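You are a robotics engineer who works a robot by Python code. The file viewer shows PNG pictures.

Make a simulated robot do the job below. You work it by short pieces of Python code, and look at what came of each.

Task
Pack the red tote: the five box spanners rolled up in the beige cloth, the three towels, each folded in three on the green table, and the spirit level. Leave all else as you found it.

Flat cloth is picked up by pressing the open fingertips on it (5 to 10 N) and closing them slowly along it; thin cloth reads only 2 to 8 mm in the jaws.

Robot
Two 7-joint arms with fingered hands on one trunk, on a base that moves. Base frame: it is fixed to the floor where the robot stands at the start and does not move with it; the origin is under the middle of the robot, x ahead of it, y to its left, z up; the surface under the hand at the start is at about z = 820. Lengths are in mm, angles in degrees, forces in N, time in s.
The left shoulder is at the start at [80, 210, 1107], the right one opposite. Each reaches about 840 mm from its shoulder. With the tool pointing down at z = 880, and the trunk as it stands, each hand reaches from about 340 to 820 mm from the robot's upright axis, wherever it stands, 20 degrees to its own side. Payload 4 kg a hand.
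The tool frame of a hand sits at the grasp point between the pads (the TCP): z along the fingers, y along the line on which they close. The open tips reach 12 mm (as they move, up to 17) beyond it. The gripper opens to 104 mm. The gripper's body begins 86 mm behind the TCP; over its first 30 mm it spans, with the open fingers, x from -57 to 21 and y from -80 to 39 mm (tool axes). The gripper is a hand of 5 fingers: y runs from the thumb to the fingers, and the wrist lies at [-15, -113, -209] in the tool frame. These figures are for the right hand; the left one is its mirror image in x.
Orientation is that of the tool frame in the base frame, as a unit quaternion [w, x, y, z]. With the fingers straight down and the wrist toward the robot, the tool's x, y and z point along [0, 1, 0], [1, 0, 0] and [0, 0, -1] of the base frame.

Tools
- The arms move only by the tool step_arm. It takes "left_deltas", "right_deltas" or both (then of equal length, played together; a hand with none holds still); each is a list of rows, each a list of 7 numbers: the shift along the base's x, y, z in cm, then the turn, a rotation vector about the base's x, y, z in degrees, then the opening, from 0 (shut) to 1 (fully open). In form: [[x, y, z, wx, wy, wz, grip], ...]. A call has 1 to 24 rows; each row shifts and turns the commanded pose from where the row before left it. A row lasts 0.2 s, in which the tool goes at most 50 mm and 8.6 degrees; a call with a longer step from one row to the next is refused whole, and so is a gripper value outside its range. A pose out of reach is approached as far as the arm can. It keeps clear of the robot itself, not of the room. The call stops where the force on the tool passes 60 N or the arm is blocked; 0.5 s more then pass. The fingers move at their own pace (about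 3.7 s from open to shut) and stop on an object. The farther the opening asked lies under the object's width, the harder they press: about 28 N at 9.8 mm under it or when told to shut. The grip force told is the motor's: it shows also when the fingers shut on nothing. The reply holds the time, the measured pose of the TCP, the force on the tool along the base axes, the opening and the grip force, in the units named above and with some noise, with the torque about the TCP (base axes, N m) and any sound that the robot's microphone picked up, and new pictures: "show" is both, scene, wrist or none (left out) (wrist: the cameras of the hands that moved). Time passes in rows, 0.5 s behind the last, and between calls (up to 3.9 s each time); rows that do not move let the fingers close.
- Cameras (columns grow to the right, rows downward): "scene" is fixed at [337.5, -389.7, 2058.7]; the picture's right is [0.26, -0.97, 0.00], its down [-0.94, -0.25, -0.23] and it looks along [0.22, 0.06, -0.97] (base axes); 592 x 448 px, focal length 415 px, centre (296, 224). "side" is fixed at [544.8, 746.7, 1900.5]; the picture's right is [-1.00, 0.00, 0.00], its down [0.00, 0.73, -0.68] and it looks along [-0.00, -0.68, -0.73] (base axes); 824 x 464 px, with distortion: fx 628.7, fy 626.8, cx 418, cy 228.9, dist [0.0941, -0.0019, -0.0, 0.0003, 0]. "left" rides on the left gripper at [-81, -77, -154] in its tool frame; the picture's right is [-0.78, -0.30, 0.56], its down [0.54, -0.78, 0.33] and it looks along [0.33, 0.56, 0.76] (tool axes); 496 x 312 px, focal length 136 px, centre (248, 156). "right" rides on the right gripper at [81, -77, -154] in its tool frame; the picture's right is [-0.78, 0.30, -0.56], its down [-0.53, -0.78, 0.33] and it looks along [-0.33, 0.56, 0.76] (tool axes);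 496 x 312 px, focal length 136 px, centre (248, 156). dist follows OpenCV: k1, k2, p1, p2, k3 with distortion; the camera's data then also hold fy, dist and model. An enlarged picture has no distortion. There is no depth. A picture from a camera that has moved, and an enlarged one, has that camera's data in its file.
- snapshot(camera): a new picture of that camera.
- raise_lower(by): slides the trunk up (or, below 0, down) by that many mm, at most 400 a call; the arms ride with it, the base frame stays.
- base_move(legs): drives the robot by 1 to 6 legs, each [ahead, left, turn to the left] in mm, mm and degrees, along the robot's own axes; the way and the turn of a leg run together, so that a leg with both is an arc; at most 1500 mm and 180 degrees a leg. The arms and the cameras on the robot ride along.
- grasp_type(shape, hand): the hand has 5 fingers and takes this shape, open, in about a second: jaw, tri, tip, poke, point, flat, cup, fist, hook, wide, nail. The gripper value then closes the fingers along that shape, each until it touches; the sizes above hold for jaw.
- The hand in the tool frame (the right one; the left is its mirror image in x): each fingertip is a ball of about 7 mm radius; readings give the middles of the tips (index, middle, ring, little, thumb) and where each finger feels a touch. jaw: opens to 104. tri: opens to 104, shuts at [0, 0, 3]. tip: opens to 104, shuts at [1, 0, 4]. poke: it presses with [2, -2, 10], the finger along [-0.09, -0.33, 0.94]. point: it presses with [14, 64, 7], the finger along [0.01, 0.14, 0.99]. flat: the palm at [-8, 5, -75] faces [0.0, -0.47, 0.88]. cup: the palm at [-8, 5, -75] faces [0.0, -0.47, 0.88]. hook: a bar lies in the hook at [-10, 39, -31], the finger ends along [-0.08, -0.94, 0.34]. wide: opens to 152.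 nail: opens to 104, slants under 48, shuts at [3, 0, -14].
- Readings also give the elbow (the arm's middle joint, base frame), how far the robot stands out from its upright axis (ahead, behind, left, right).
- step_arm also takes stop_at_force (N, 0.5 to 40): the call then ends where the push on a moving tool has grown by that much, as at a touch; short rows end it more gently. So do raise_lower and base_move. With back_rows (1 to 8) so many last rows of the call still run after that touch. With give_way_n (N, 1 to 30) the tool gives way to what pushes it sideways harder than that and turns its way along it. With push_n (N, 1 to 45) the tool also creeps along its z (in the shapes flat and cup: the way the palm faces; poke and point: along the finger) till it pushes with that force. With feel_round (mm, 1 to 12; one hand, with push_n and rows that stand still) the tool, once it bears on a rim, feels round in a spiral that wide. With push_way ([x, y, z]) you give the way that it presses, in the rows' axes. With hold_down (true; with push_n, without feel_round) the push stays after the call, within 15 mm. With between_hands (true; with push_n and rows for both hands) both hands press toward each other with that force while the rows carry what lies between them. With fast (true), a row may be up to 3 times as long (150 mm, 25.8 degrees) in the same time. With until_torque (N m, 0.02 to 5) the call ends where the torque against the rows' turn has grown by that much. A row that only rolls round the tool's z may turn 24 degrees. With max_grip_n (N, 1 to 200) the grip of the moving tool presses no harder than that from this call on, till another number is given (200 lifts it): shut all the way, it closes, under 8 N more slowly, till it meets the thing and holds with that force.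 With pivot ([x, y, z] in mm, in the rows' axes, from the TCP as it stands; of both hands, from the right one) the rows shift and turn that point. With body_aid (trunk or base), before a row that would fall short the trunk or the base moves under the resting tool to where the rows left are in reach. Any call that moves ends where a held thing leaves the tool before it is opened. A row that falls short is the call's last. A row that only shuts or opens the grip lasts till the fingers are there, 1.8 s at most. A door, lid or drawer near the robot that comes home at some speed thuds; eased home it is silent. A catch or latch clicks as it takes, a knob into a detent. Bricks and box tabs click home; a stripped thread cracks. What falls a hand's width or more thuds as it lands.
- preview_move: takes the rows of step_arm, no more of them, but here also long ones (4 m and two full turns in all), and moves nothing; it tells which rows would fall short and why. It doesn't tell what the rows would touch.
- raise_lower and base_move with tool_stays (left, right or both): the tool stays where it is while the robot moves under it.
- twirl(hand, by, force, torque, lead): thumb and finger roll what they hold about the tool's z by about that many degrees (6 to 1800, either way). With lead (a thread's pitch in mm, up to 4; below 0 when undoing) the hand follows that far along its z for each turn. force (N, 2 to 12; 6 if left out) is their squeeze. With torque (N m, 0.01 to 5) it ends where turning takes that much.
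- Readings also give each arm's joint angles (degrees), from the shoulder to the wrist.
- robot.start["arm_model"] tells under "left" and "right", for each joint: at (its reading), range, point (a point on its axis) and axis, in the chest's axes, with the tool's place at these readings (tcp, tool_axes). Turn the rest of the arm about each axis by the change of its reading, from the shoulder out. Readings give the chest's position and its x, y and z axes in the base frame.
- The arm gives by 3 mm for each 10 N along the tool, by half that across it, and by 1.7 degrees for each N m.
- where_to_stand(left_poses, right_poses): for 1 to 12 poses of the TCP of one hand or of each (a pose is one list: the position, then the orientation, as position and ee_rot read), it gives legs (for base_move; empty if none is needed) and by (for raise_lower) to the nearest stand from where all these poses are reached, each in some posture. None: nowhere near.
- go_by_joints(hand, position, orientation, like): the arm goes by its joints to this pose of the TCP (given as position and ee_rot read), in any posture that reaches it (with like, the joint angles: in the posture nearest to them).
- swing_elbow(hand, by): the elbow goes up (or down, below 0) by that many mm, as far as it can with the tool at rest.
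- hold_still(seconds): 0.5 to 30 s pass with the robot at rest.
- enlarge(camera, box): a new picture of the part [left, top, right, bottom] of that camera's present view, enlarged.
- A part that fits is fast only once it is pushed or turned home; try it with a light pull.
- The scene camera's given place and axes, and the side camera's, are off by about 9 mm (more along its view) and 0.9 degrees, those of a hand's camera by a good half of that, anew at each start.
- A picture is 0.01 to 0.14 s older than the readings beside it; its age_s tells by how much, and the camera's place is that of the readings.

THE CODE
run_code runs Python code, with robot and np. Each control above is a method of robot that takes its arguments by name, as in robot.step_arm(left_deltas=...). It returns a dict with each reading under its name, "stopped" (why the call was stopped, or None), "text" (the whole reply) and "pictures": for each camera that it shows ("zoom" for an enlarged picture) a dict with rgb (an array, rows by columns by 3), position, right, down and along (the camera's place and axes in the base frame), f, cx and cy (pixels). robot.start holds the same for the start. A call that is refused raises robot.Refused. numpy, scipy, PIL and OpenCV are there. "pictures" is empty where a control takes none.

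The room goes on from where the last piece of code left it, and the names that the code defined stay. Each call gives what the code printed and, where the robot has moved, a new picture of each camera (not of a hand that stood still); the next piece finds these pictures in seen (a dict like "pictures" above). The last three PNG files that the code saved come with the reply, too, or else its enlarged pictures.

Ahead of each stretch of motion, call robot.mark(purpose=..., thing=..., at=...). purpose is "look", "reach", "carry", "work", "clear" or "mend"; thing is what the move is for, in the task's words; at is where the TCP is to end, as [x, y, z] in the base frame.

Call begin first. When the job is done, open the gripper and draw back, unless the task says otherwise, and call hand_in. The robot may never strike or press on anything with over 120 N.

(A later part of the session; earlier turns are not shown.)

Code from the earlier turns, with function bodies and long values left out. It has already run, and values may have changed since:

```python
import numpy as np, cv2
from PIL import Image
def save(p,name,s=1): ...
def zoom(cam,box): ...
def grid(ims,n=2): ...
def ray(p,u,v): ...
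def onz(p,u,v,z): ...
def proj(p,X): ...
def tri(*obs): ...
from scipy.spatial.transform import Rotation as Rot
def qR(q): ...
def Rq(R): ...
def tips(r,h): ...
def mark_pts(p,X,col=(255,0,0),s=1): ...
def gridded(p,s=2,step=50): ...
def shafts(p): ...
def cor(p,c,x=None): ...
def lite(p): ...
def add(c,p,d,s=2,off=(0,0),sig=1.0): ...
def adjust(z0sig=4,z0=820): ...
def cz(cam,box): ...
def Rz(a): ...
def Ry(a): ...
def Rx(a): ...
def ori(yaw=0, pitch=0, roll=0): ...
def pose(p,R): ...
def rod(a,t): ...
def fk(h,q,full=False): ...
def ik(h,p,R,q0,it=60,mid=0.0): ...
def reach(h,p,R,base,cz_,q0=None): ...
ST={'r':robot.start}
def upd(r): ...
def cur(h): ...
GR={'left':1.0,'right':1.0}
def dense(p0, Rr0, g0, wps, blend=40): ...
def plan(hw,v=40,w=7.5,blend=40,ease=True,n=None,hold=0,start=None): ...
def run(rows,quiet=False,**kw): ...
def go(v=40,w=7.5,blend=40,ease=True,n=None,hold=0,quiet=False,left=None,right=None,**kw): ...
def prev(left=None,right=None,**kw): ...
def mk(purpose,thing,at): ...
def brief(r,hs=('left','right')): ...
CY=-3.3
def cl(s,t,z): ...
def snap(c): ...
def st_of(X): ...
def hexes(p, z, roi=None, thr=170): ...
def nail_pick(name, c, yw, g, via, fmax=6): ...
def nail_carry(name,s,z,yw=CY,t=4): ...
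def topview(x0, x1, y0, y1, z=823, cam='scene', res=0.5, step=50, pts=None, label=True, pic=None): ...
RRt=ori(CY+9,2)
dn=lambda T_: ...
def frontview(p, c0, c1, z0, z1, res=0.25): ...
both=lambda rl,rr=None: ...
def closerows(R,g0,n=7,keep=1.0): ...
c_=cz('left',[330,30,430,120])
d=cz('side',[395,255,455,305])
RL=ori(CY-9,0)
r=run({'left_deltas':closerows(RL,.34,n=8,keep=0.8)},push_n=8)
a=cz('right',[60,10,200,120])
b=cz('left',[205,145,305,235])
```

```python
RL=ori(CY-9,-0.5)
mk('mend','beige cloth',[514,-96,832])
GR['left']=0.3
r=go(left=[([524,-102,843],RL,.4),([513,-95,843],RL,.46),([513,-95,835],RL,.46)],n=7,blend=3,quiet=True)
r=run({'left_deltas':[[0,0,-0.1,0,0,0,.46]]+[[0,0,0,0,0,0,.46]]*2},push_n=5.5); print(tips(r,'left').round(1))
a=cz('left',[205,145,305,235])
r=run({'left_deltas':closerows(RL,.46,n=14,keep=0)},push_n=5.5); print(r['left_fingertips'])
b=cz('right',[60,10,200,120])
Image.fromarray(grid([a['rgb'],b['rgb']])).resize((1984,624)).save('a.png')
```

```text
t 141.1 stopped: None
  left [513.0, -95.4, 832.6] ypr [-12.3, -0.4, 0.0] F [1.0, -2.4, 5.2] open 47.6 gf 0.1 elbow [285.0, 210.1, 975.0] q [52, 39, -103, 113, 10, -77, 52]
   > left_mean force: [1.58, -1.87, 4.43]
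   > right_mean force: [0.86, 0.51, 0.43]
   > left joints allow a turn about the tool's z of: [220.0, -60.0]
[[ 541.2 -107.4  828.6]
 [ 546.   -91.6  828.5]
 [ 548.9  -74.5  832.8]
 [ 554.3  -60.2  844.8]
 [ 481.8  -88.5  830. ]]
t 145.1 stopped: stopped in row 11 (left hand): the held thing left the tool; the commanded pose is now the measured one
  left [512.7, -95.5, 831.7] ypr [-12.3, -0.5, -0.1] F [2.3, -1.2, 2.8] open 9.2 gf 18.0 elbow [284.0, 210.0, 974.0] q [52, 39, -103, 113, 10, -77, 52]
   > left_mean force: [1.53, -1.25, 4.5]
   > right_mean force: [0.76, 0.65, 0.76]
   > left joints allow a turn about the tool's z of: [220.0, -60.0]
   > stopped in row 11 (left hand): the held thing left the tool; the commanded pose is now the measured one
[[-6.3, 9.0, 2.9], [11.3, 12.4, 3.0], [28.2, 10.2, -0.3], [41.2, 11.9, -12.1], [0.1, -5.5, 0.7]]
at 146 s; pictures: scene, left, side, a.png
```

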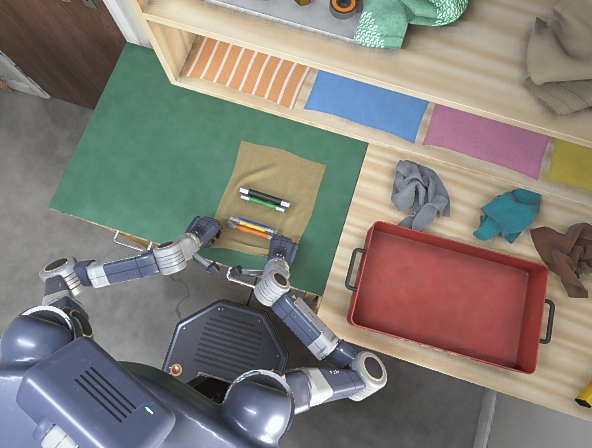

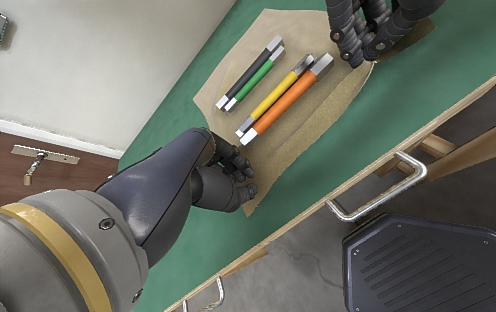

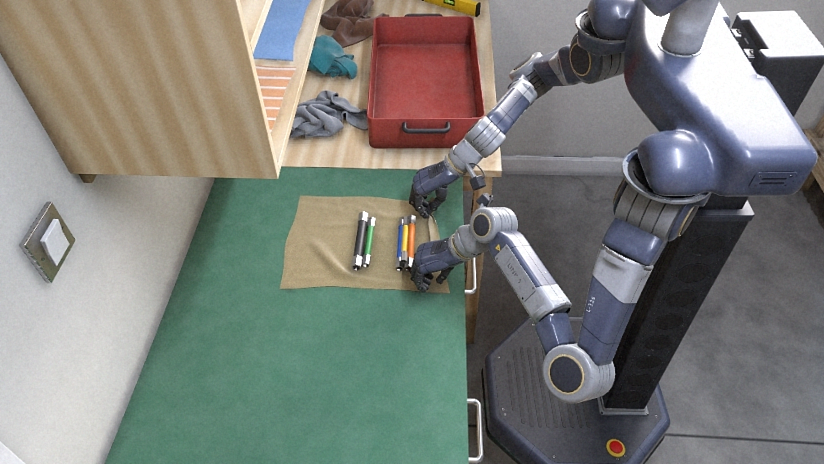

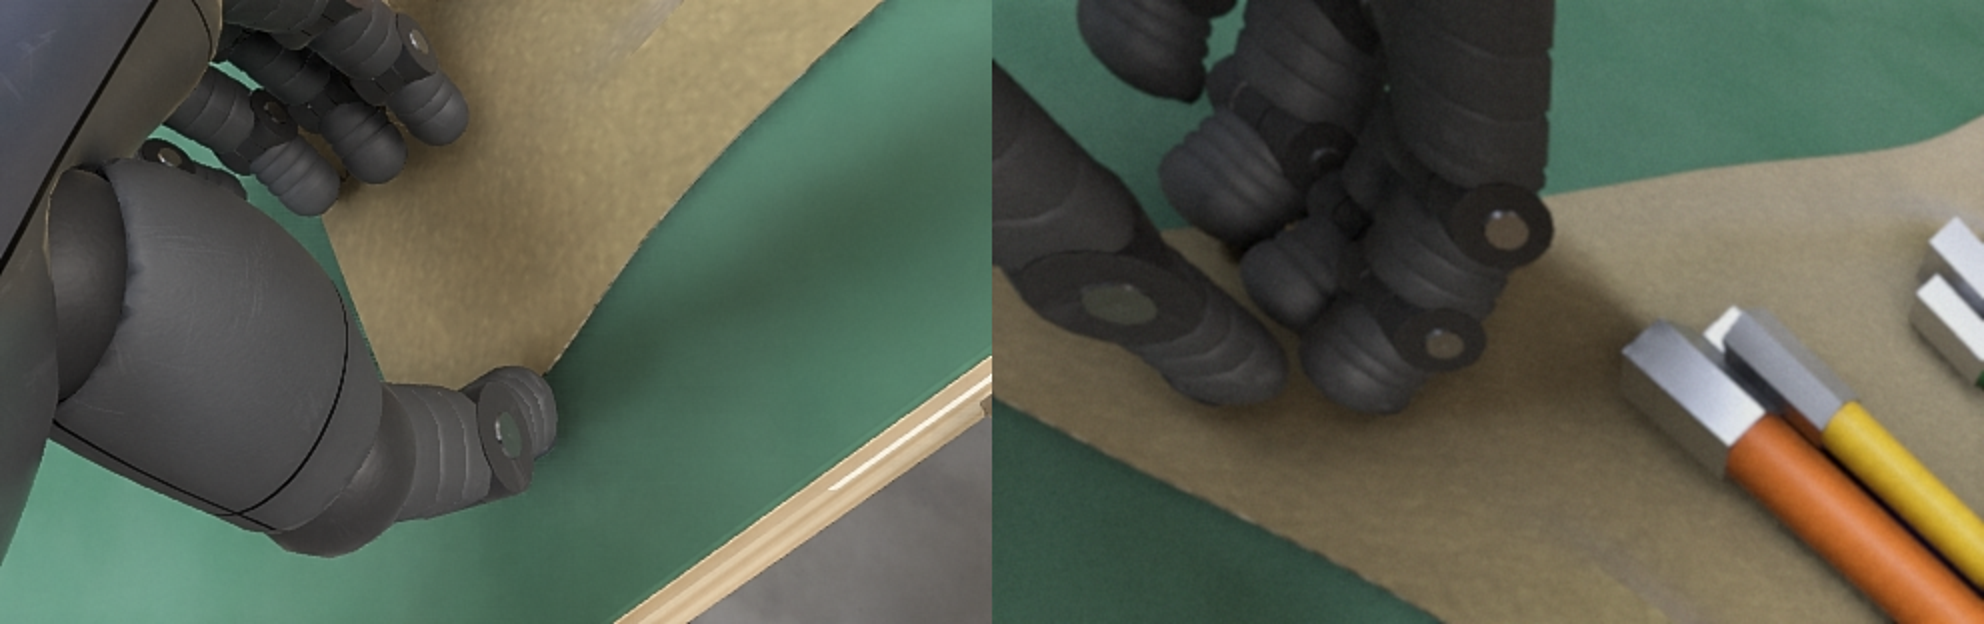

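```python
RL=ori(CY-9,4)
mk('mend','beige cloth',[535,-93,832])
GR['left']=0.2
r=go(left=[([512,-94,844],RL,.35),([506,-88,844],RL,.48),([506,-88,836],RL,.48)],n=7,blend=3,quiet=True)
r=run({'left_deltas':[[0,0,-0.1,0,0,0,.48]]+[[0,0,0,0,0,0,.48]]*2},push_n=4); print(tips(r,'left').round(1))
a=cz('left',[205,145,305,235])
r=run({'left_deltas':[[0.49,-0.06,0,0,0,0,.48]]*6},push_n=4); print(tips(r,'left').round(1))
b=cz('right',[40,10,200,120]); c_=cz('left',[205,145,305,235]); d=cz('side',[395,255,465,305])
Image.fromarray(grid([a['rgb'],b['rgb'],c_['rgb'],d['rgb']])).save('a.png')
```

```text
t 149.7 stopped: None
  left [506.6, -88.0, 834.2] ypr [-12.4, 3.9, -0.1] F [0.0, -0.7, 5.1] open 49.4 gf 0.0 elbow [264.0, 224.0, 976.0] q [59, 39, -111, 117, 4, -73, 54]
   > left_mean force: [-0.96, -0.65, 5.81]
   > left_touch: [-, -, -, -, [-3.9, -36.5, 12.3]]
   > right_mean force: [0.96, 0.42, 0.33]
   > left joints allow a turn about the tool's z of: [60.0, -60.0]
[[ 536.6 -100.6  832.4]
 [ 540.4  -84.   832.1]
 [ 543.   -68.1  835.6]
 [ 549.2  -53.4  848.9]
 [ 475.   -81.1  828.3]]
t 152.2 stopped: None
  left [535.4, -91.5, 834.3] ypr [-12.4, 3.9, -0.1] F [-2.3, -1.5, 4.0] open 48.7 gf 0.1 elbow [280.0, 214.0, 975.0] q [53, 39, -104, 112, 7, -72, 51]
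   > left_touch: [-, -, -, -, [-4.6, -36.2, 12.3]]
   > left joints allow a turn about the tool's z of: [220.0, -70.0]
[[ 565.4 -104.1  832.5]
 [ 569.2  -87.5  832.2]
 [ 571.8  -71.6  835.7]
 [ 578.   -56.9  849. ]
 [ 504.6  -84.7  829.6]]
at 154 s; pictures: scene, left, side, a.png
```

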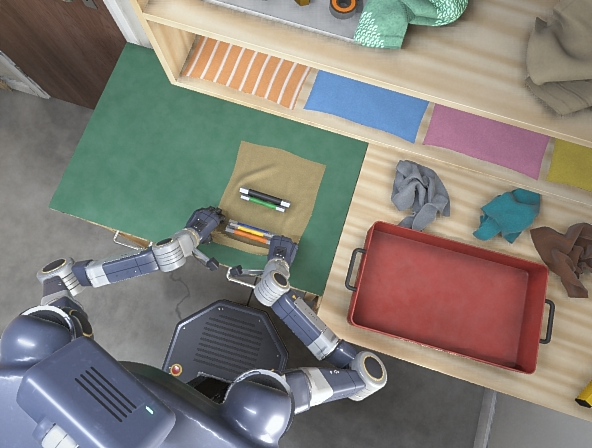

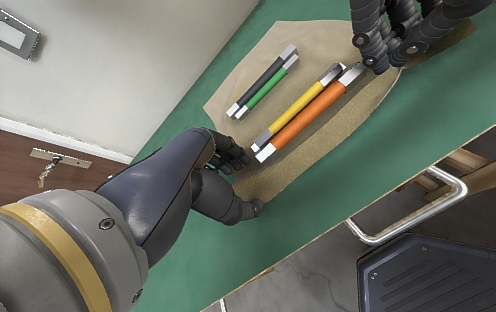

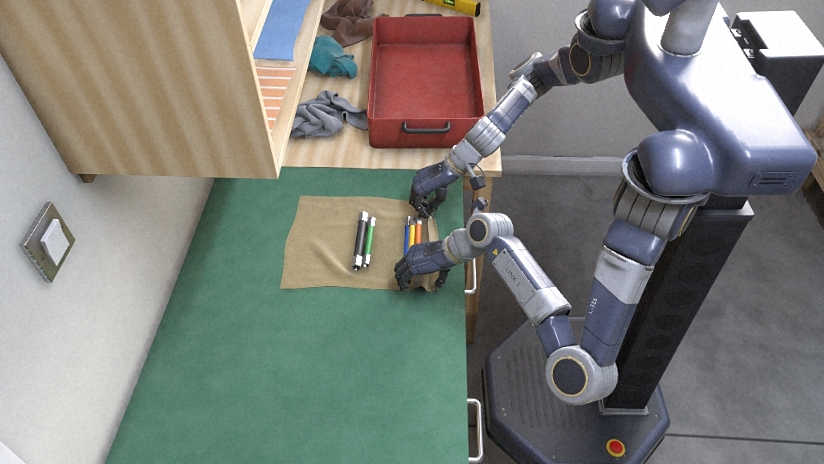

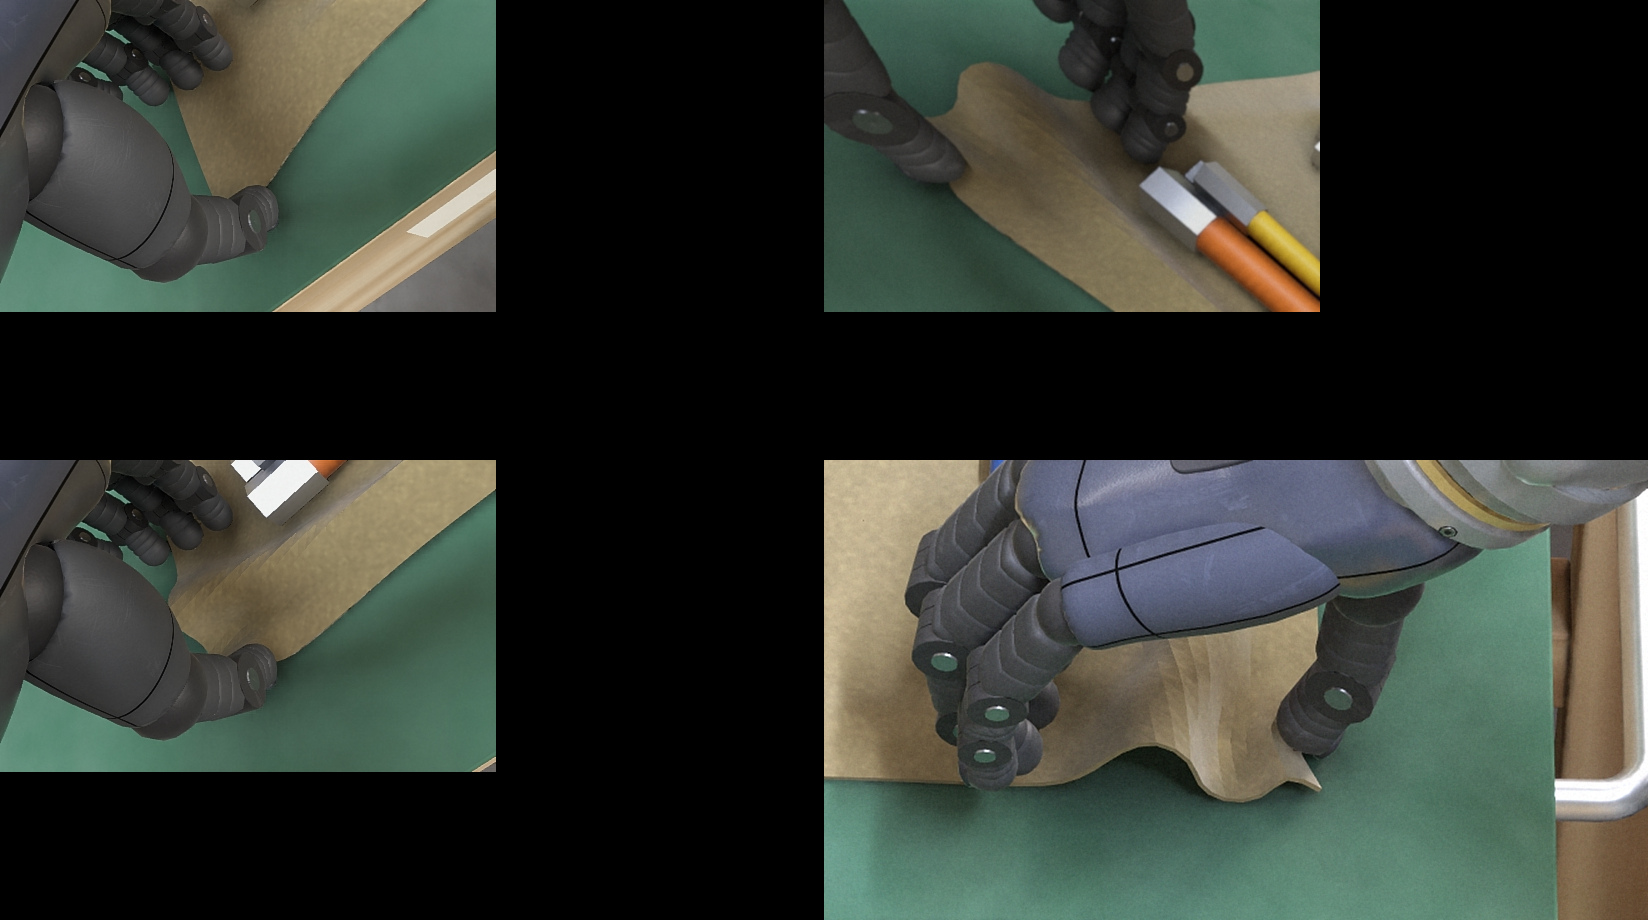

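```python
n=10
rot=np.degrees(Rot.from_matrix(ori(CY-9,1.5)@RL.T).as_rotvec())
rows=[[0.02,0,-0.012,*map(float,rot/n),float(.48*(1-(i+1)/n))] for i in range(n)]+[[0,0,0,0,0,0,0.0]]*2
r=run({'left_deltas':rows}); print(r['left_fingertips'])
RL=ori(CY-9,1.5)
mk('work','beige cloth',[735,-112,850])
if r['left_opening']>1.5 and not r['stopped']:
    pL,_=cur('left'); pR,_=cur('right')
    r=go(left=[(pL+[-3,0,14],None),(pL+[0,0,32],None)],right=[(pR+[0,0,16],None),(pR+[5,0,34],None)],v=8)
b=cz('right',[0,0,306,240]); c_=cz('left',[190,0,496,240]); d=cz('side',[340,185,480,305])
Image.fromarray(grid([c_['rgb'],b['rgb']])).resize((1984,624)).save('a.png'); Image.fromarray(d['rgb']).save('b.png')
```

```text
t 161.7 stopped: None
  left [538.5, -91.2, 832.6] ypr [-12.3, 1.9, 0.2] F [-0.8, -0.3, 2.0] open 3.4 gf 28.5 elbow [288.0, 210.0, 976.0] q [51, 40, -101, 110, 10, -73, 50]
   > left_mean force: [-0.27, -1.03, 2.96]
   > right_mean force: [0.56, 0.46, 0.68]
   > left joints allow a turn about the tool's z of: [220.0, -60.0]
[[-9.4, 11.3, 4.4], [11.2, 4.9, 2.3], [28.5, 4.7, 0.4], [43.8, 7.7, -11.5], [-4.3, 0.7, -1.4]]
t 163.7 stopped: None
  left [538.5, -91.5, 863.7] ypr [-12.3, 1.9, 0.2] F [-0.9, -1.9, -2.0] open 0.0 gf 27.9 elbow [299.9, 209.0, 982.0] q [48, 42, -95, 114, 14, -79, 49]
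  right [529.8, -292.4, 866.9] ypr [5.6, 2.3, 0.1] F [0.2, 1.2, -2.0] open 1.3 gf 28.0 elbow [277.0, -583.0, 1013.0] q [60, 49, -104, 119, 16, -76, 57]
   > left joints allow a turn about the tool's z of: [220.0, -50.0]
   > right joints allow a turn about the tool's z of: [50.0, -230.0]
at 164 s; pictures: scene, right, left, side, a.png, b.png
```

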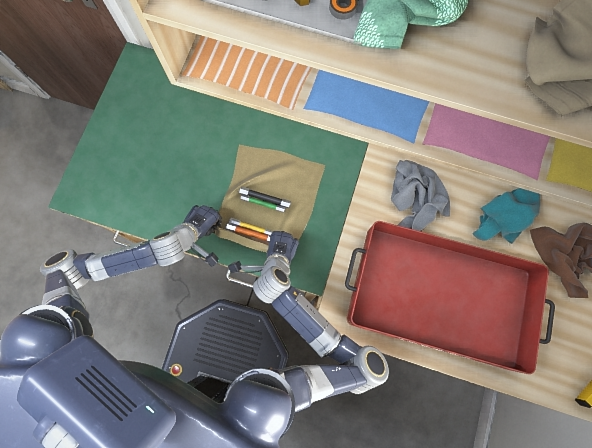

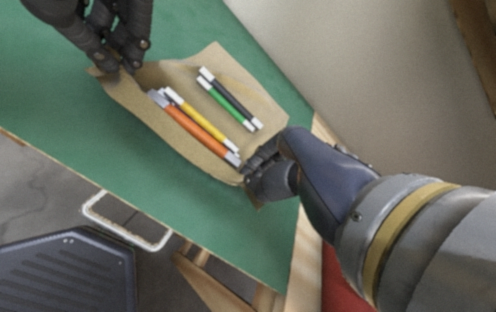

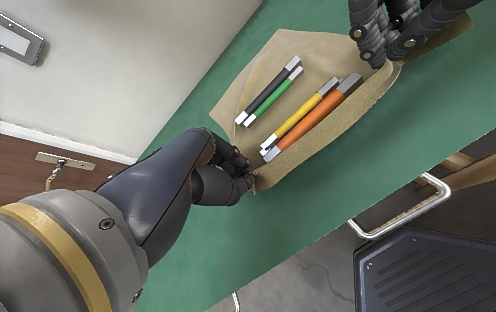

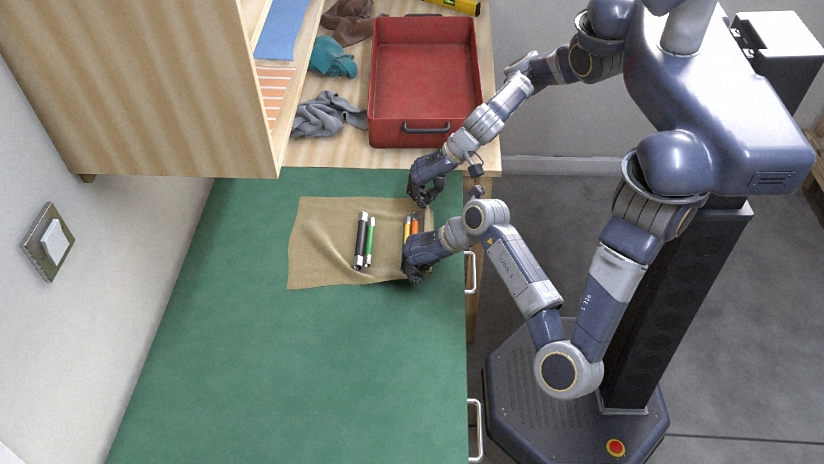

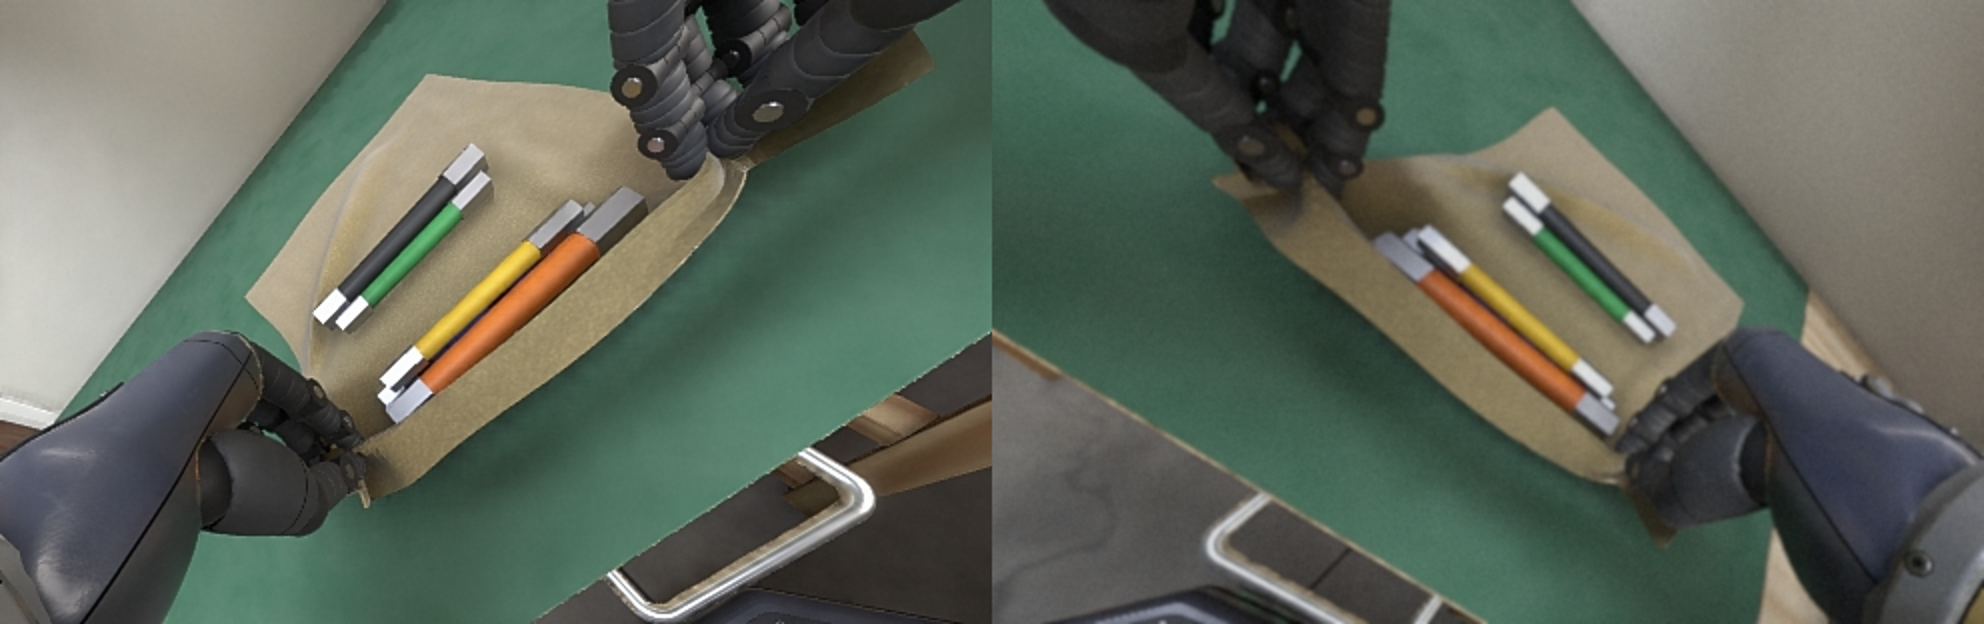

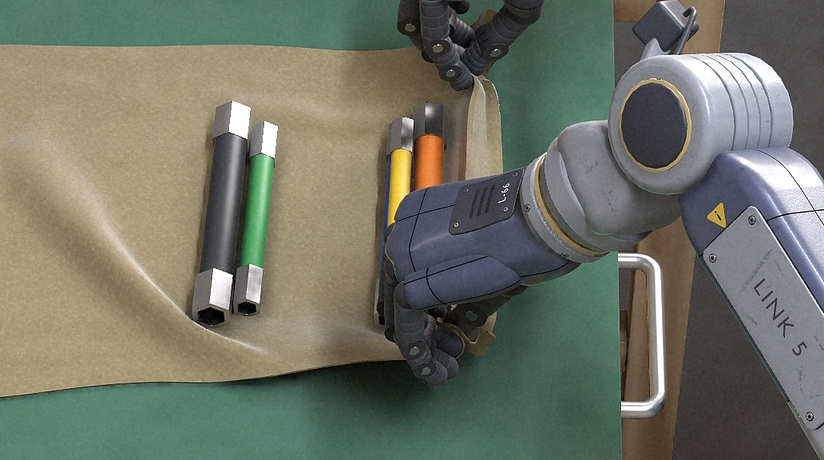

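```python
def arc(px,py,rad,angs,R,dy=0):
    return [([px-rad*np.cos(np.radians(a_)),py+dy*(i+1)/len(angs),826+rad*np.sin(np.radians(a_))],R) for i,a_ in enumerate(angs)]
an=[42,57,72,87]
r=go(left=arc(614,-92,80,an,RL,-4),right=arc(602,-292,88,an,RRt,-6),v=8,blend=10)
b=cz('right',[0,0,306,240]); c_=cz('left',[190,0,496,240]); d=cz('side',[290,185,460,305])
Image.fromarray(grid([c_['rgb'],b['rgb']])).resize((1984,624)).save('a.png'); Image.fromarray(d['rgb']).save('b.png')
```

```text
t 167.2 stopped: None
  left [609.5, -95.6, 906.3] ypr [-12.3, 1.3, -0.0] F [0.7, -0.2, -1.2] open 0.0 gf 27.6 elbow [361.0, 195.0, 1015.0] q [34, 52, -78, 103, 26, -80, 45]
  right [596.7, -298.3, 913.2] ypr [5.6, 2.2, -0.0] F [-0.8, 0.4, -1.6] open 1.2 gf 28.1 elbow [329.0, -576.0, 1040.0] q [49, 57, -87, 110, 29, -78, 51]
   > left joints allow a turn about the tool's z of: [200.0, -130.0]
   > right joints allow a turn about the tool's z of: [120.0, -210.0]
at 167 s; pictures: scene, right, left, side, a.png, b.png
```

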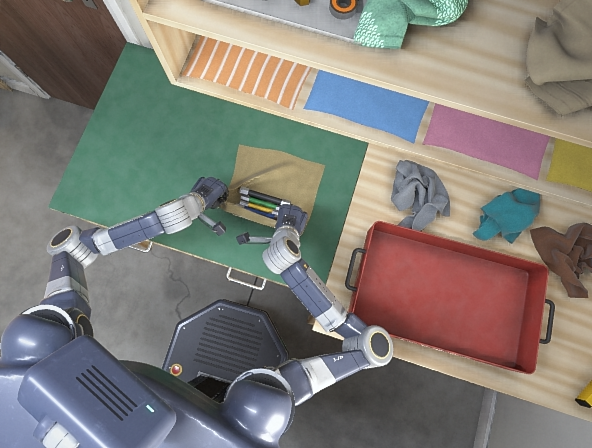

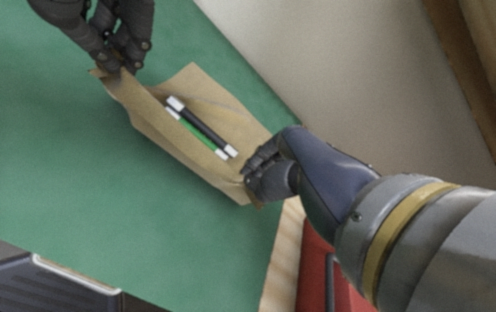

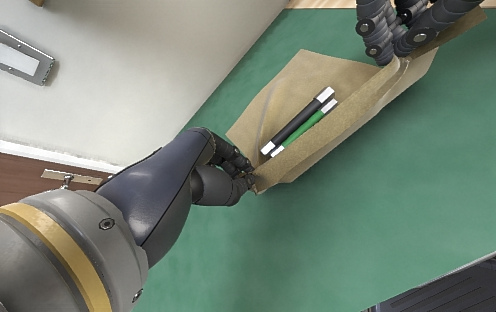

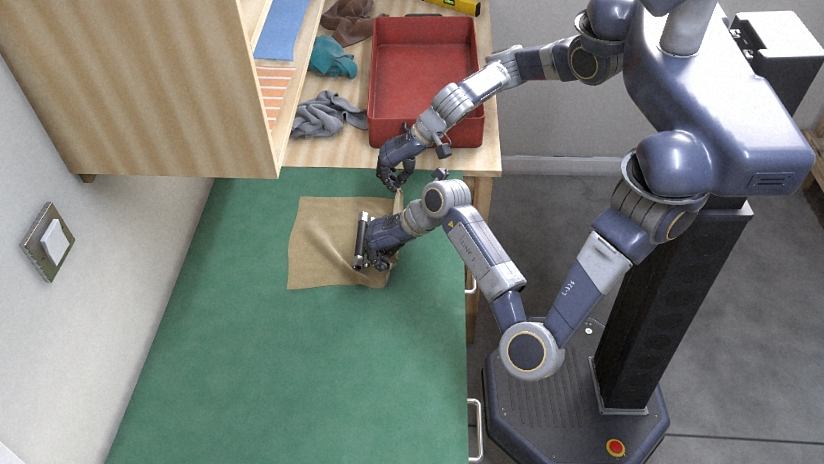

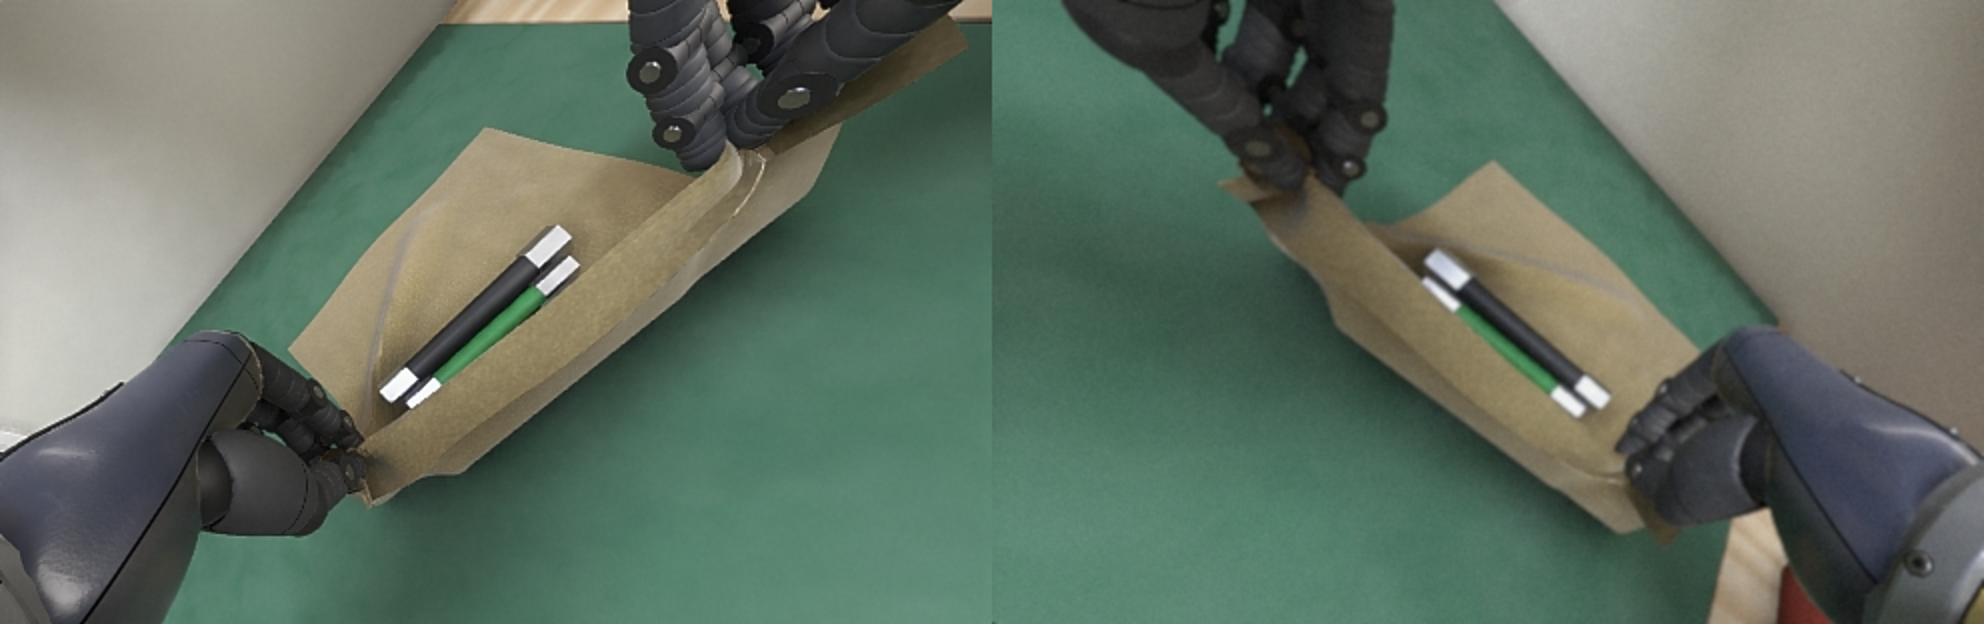

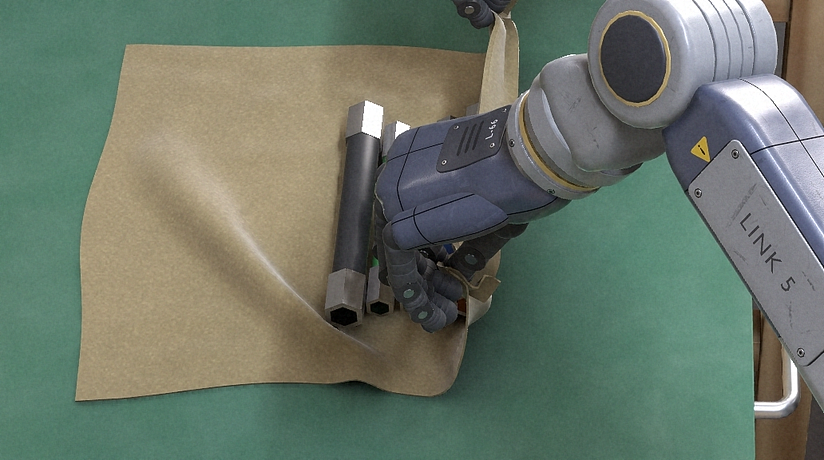

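```python
Image.fromarray(topview(520,880,-400,-20,z=830,res=0.35)).save('a.png')
```

```text
at 167 s; pictures: a.png
```

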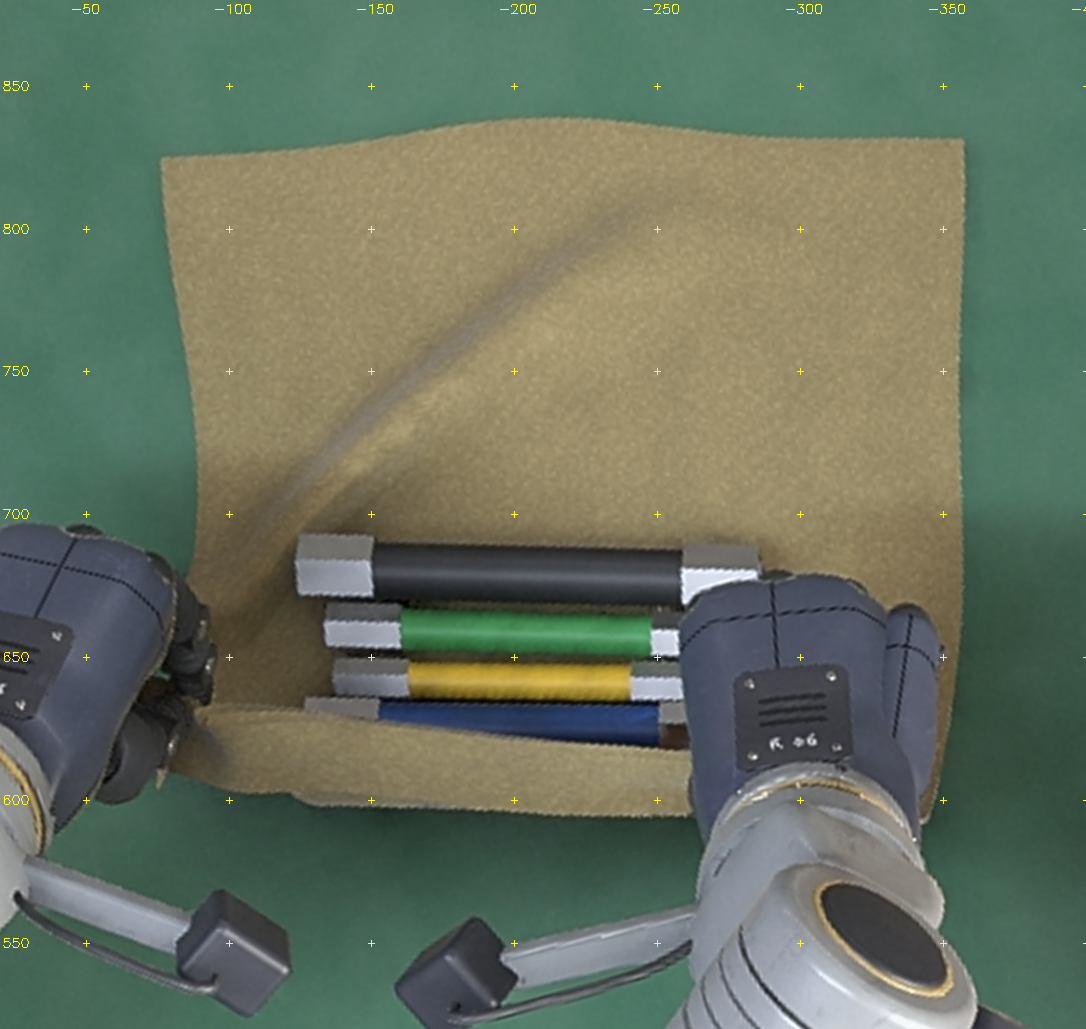

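```python
def wl(p1,p2): return [([640,-98,902],ori(CY-9,p1)),([672,-101,876],ori(CY-9,p2))]
def wr(p1,p2): return [([631,-301,909],ori(CY+9,p1)),([668,-304,880],ori(CY+9,p2))]
prev(left=wl(-22,-45),right=wr(-22,-45)); prev(left=wl(-18,-35),right=wr(-18,-35))
```

```text
8 rows: every row is in reach
left fingertips at the last pose, as now bent (base frame): [[675.0, -109.0, 864.0], [675.0, -90.0, 873.0], [678.0, -74.0, 875.0], [691.0, -61.0, 883.0], [672.0, -103.0, 875.0]]
right fingertips at the last pose, as now bent (base frame): [[669.0, -299.0, 873.0], [672.0, -316.0, 872.0], [671.0, -331.0, 878.0], [683.0, -345.0, 886.0], [669.0, -306.0, 881.0]]
7 rows: every row is in reach
left fingertips at the last pose, as now bent (base frame): [[677.0, -110.0, 865.0], [676.0, -91.0, 873.0], [678.0, -74.0, 875.0], [690.0, -61.0, 884.0], [672.0, -103.0, 876.0]]
right fingertips at the last pose, as now bent (base frame): [[671.0, -298.0, 873.0], [674.0, -316.0, 873.0], [672.0, -330.0, 878.0], [682.0, -345.0, 888.0], [669.0, -306.0, 881.0]]
at 167 s; pictures: scene, side
```

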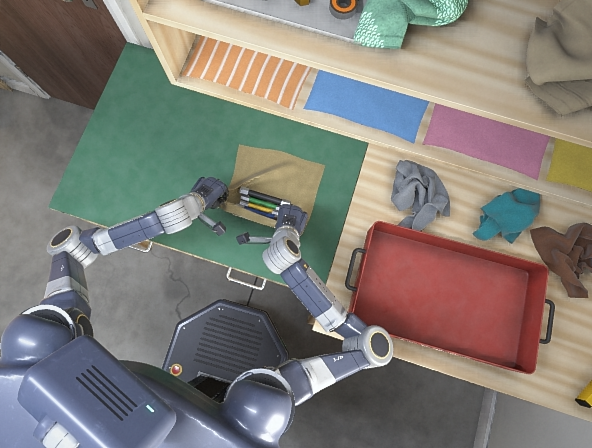

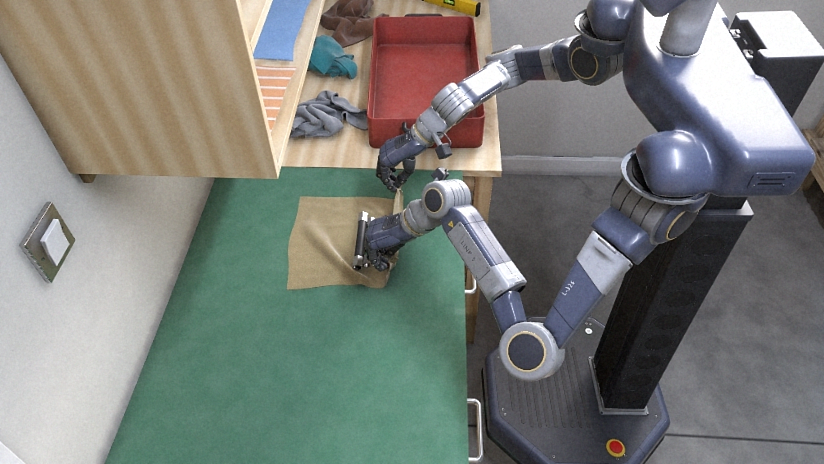

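```python
Lw=[([640,-97,902],ori(CY-7,-26)),([672,-99,877],ori(CY-2,-48))]
Rw=[([631,-301,909],ori(CY+7,-10)),([668,-305,880],ori(CY+2,-32))]
r=go(left=Lw,right=Rw,v=10,w=5,blend=15)
b=cz('right',[0,0,306,240]); c_=cz('left',[190,0,496,240]); d=cz('side',[290,185,460,305])
Image.fromarray(grid([c_['rgb'],b['rgb']])).resize((1984,624)).save('a.png'); Image.fromarray(d['rgb']).save('b.png')
Image.fromarray(topview(520,880,-400,-20,z=830,res=0.4)).save('c.png')
```

```text
t 170.7 stopped: None
  left [671.9, -98.0, 877.1] ypr [-5.1, -47.8, 0.1] F [-0.3, -1.1, 1.4] open 0.0 gf 28.3 elbow [470.0, 22.0, 1129.0] q [-8, 77, -60, 12, 61, -94, 14]
  right [668.3, -304.5, 880.3] ypr [-1.1, -31.9, 0.3] F [-1.9, -0.9, -1.9] open 0.2 gf 27.6 elbow [433.0, -492.0, 1094.0] q [22, 70, -72, 57, 60, -89, 33]
   > left joints allow a turn about the tool's z of: [20.0, -10.0]
   > right joints allow a turn about the tool's z of: [70.0, -70.0]
at 171 s; pictures: scene, right, left, side, a.png, b.png, c.png
```

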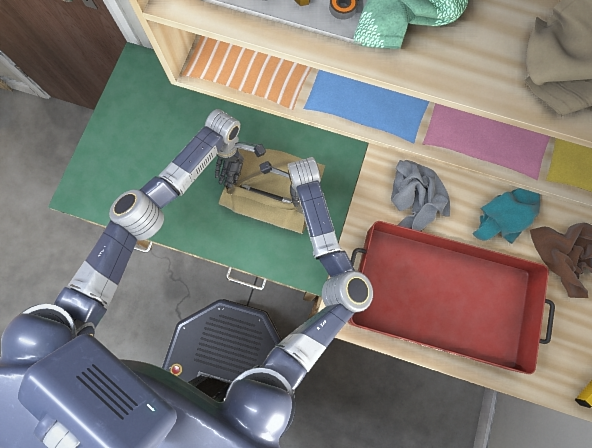

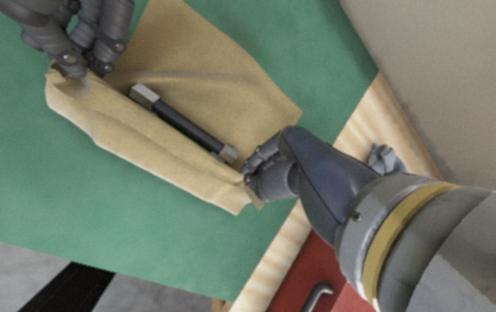

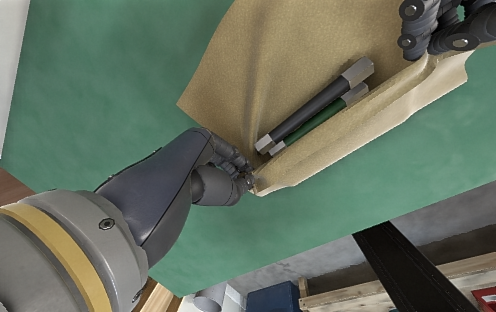

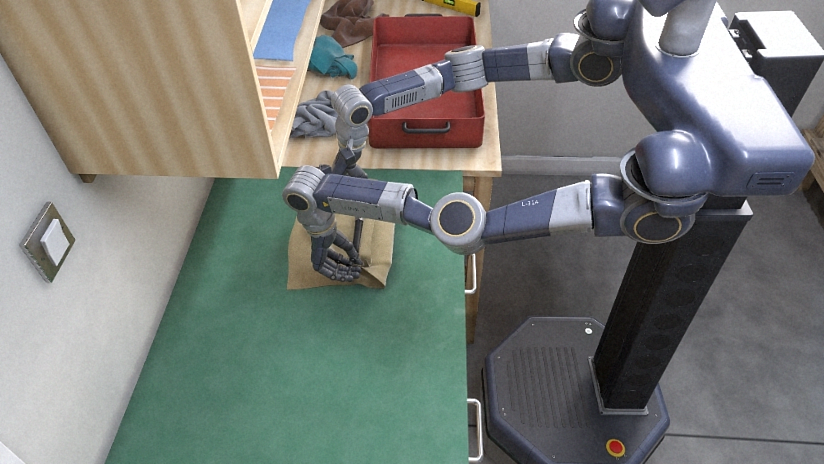

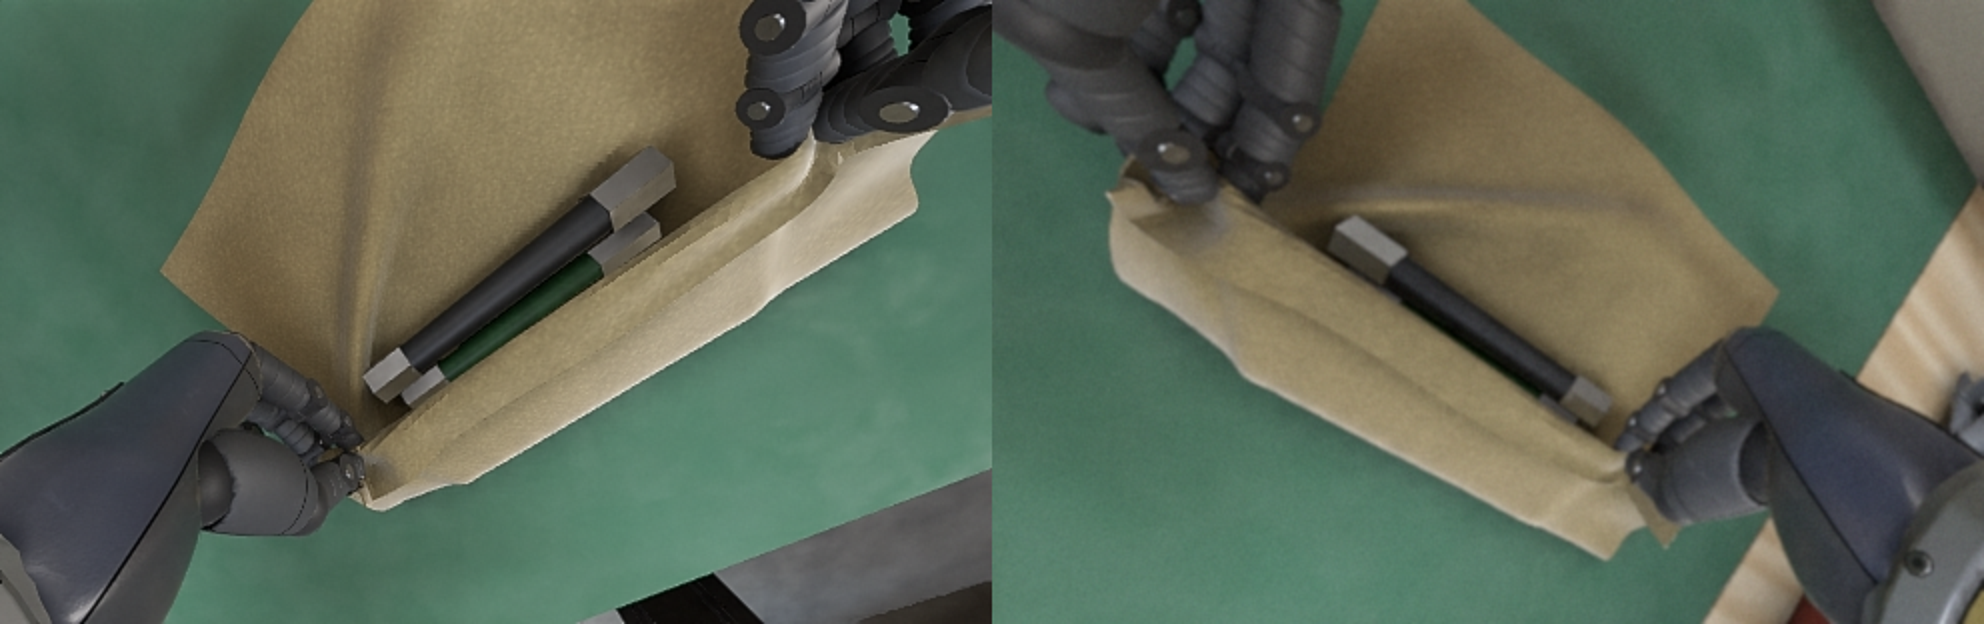

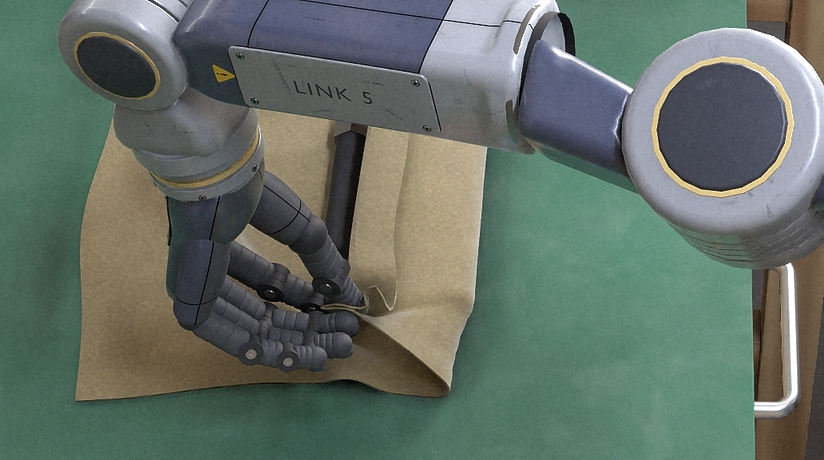

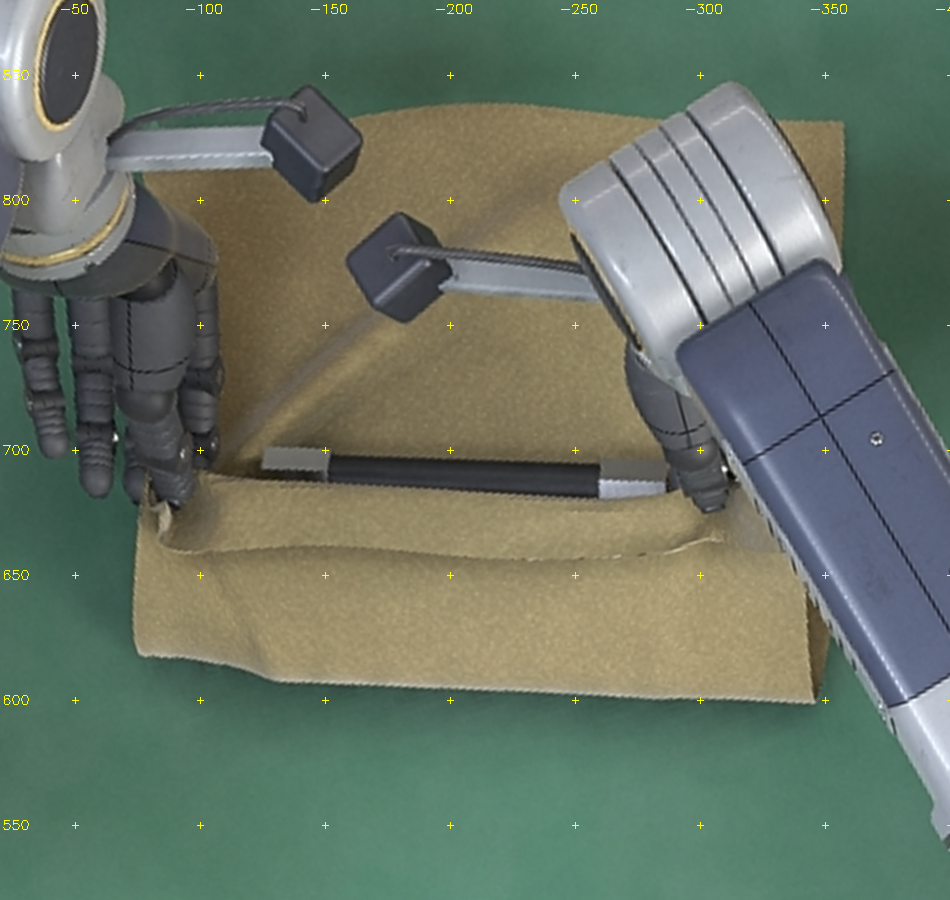

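```python
r=go(left=[([684,-99,868],ori(CY-2,-40))],right=[([682,-305,869],ori(CY+2,-27))],v=8,w=4,quiet=True)
mk('clear','beige cloth',[715,-99,900])
r=run(both([[0,0,0,0,0,0,.15],[0.2,0,0,0,0,0,.26]]),quiet=True)
r=go(left=[([706,-97,874],ori(CY-3,-30),.3),([712,-90,915],ori(CY-5,-15),.4)],right=[([706,-307,874],ori(CY+3,-17),.3),([708,-305,915],ori(CY+3,-2),.5)],v=14,w=5,blend=12)
b=cz('right',[0,0,306,312]); c_=cz('left',[190,0,496,312]); d=cz('side',[290,185,460,305])
Image.fromarray(grid([c_['rgb'],b['rgb']])).resize((1984,624)).save('a.png'); Image.fromarray(d['rgb']).save('b.png')
Image.fromarray(topview(520,880,-400,-20,z=830,res=0.4)).save('c.png')
```

```text
t 176.0 stopped: None
  left [711.9, -89.5, 914.8] ypr [-8.3, -15.1, 0.3] F [-0.7, -0.9, -0.2] open 40.2 gf 0.0 elbow [443.0, 137.0, 1090.0] q [15, 69, -67, 62, 48, -81, 32]
  right [707.6, -304.8, 915.3] ypr [-0.3, -1.8, -0.0] F [0.4, -1.7, -1.4] open 50.8 gf 0.0 elbow [398.0, -539.0, 1081.0] q [33, 67, -78, 82, 40, -73, 47]
   > left joints allow a turn about the tool's z of: [70.0, -80.0]
   > right joints allow a turn about the tool's z of: [110.0, -110.0]
at 176 s; pictures: scene, right, left, side, a.png, b.png, c.png
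```

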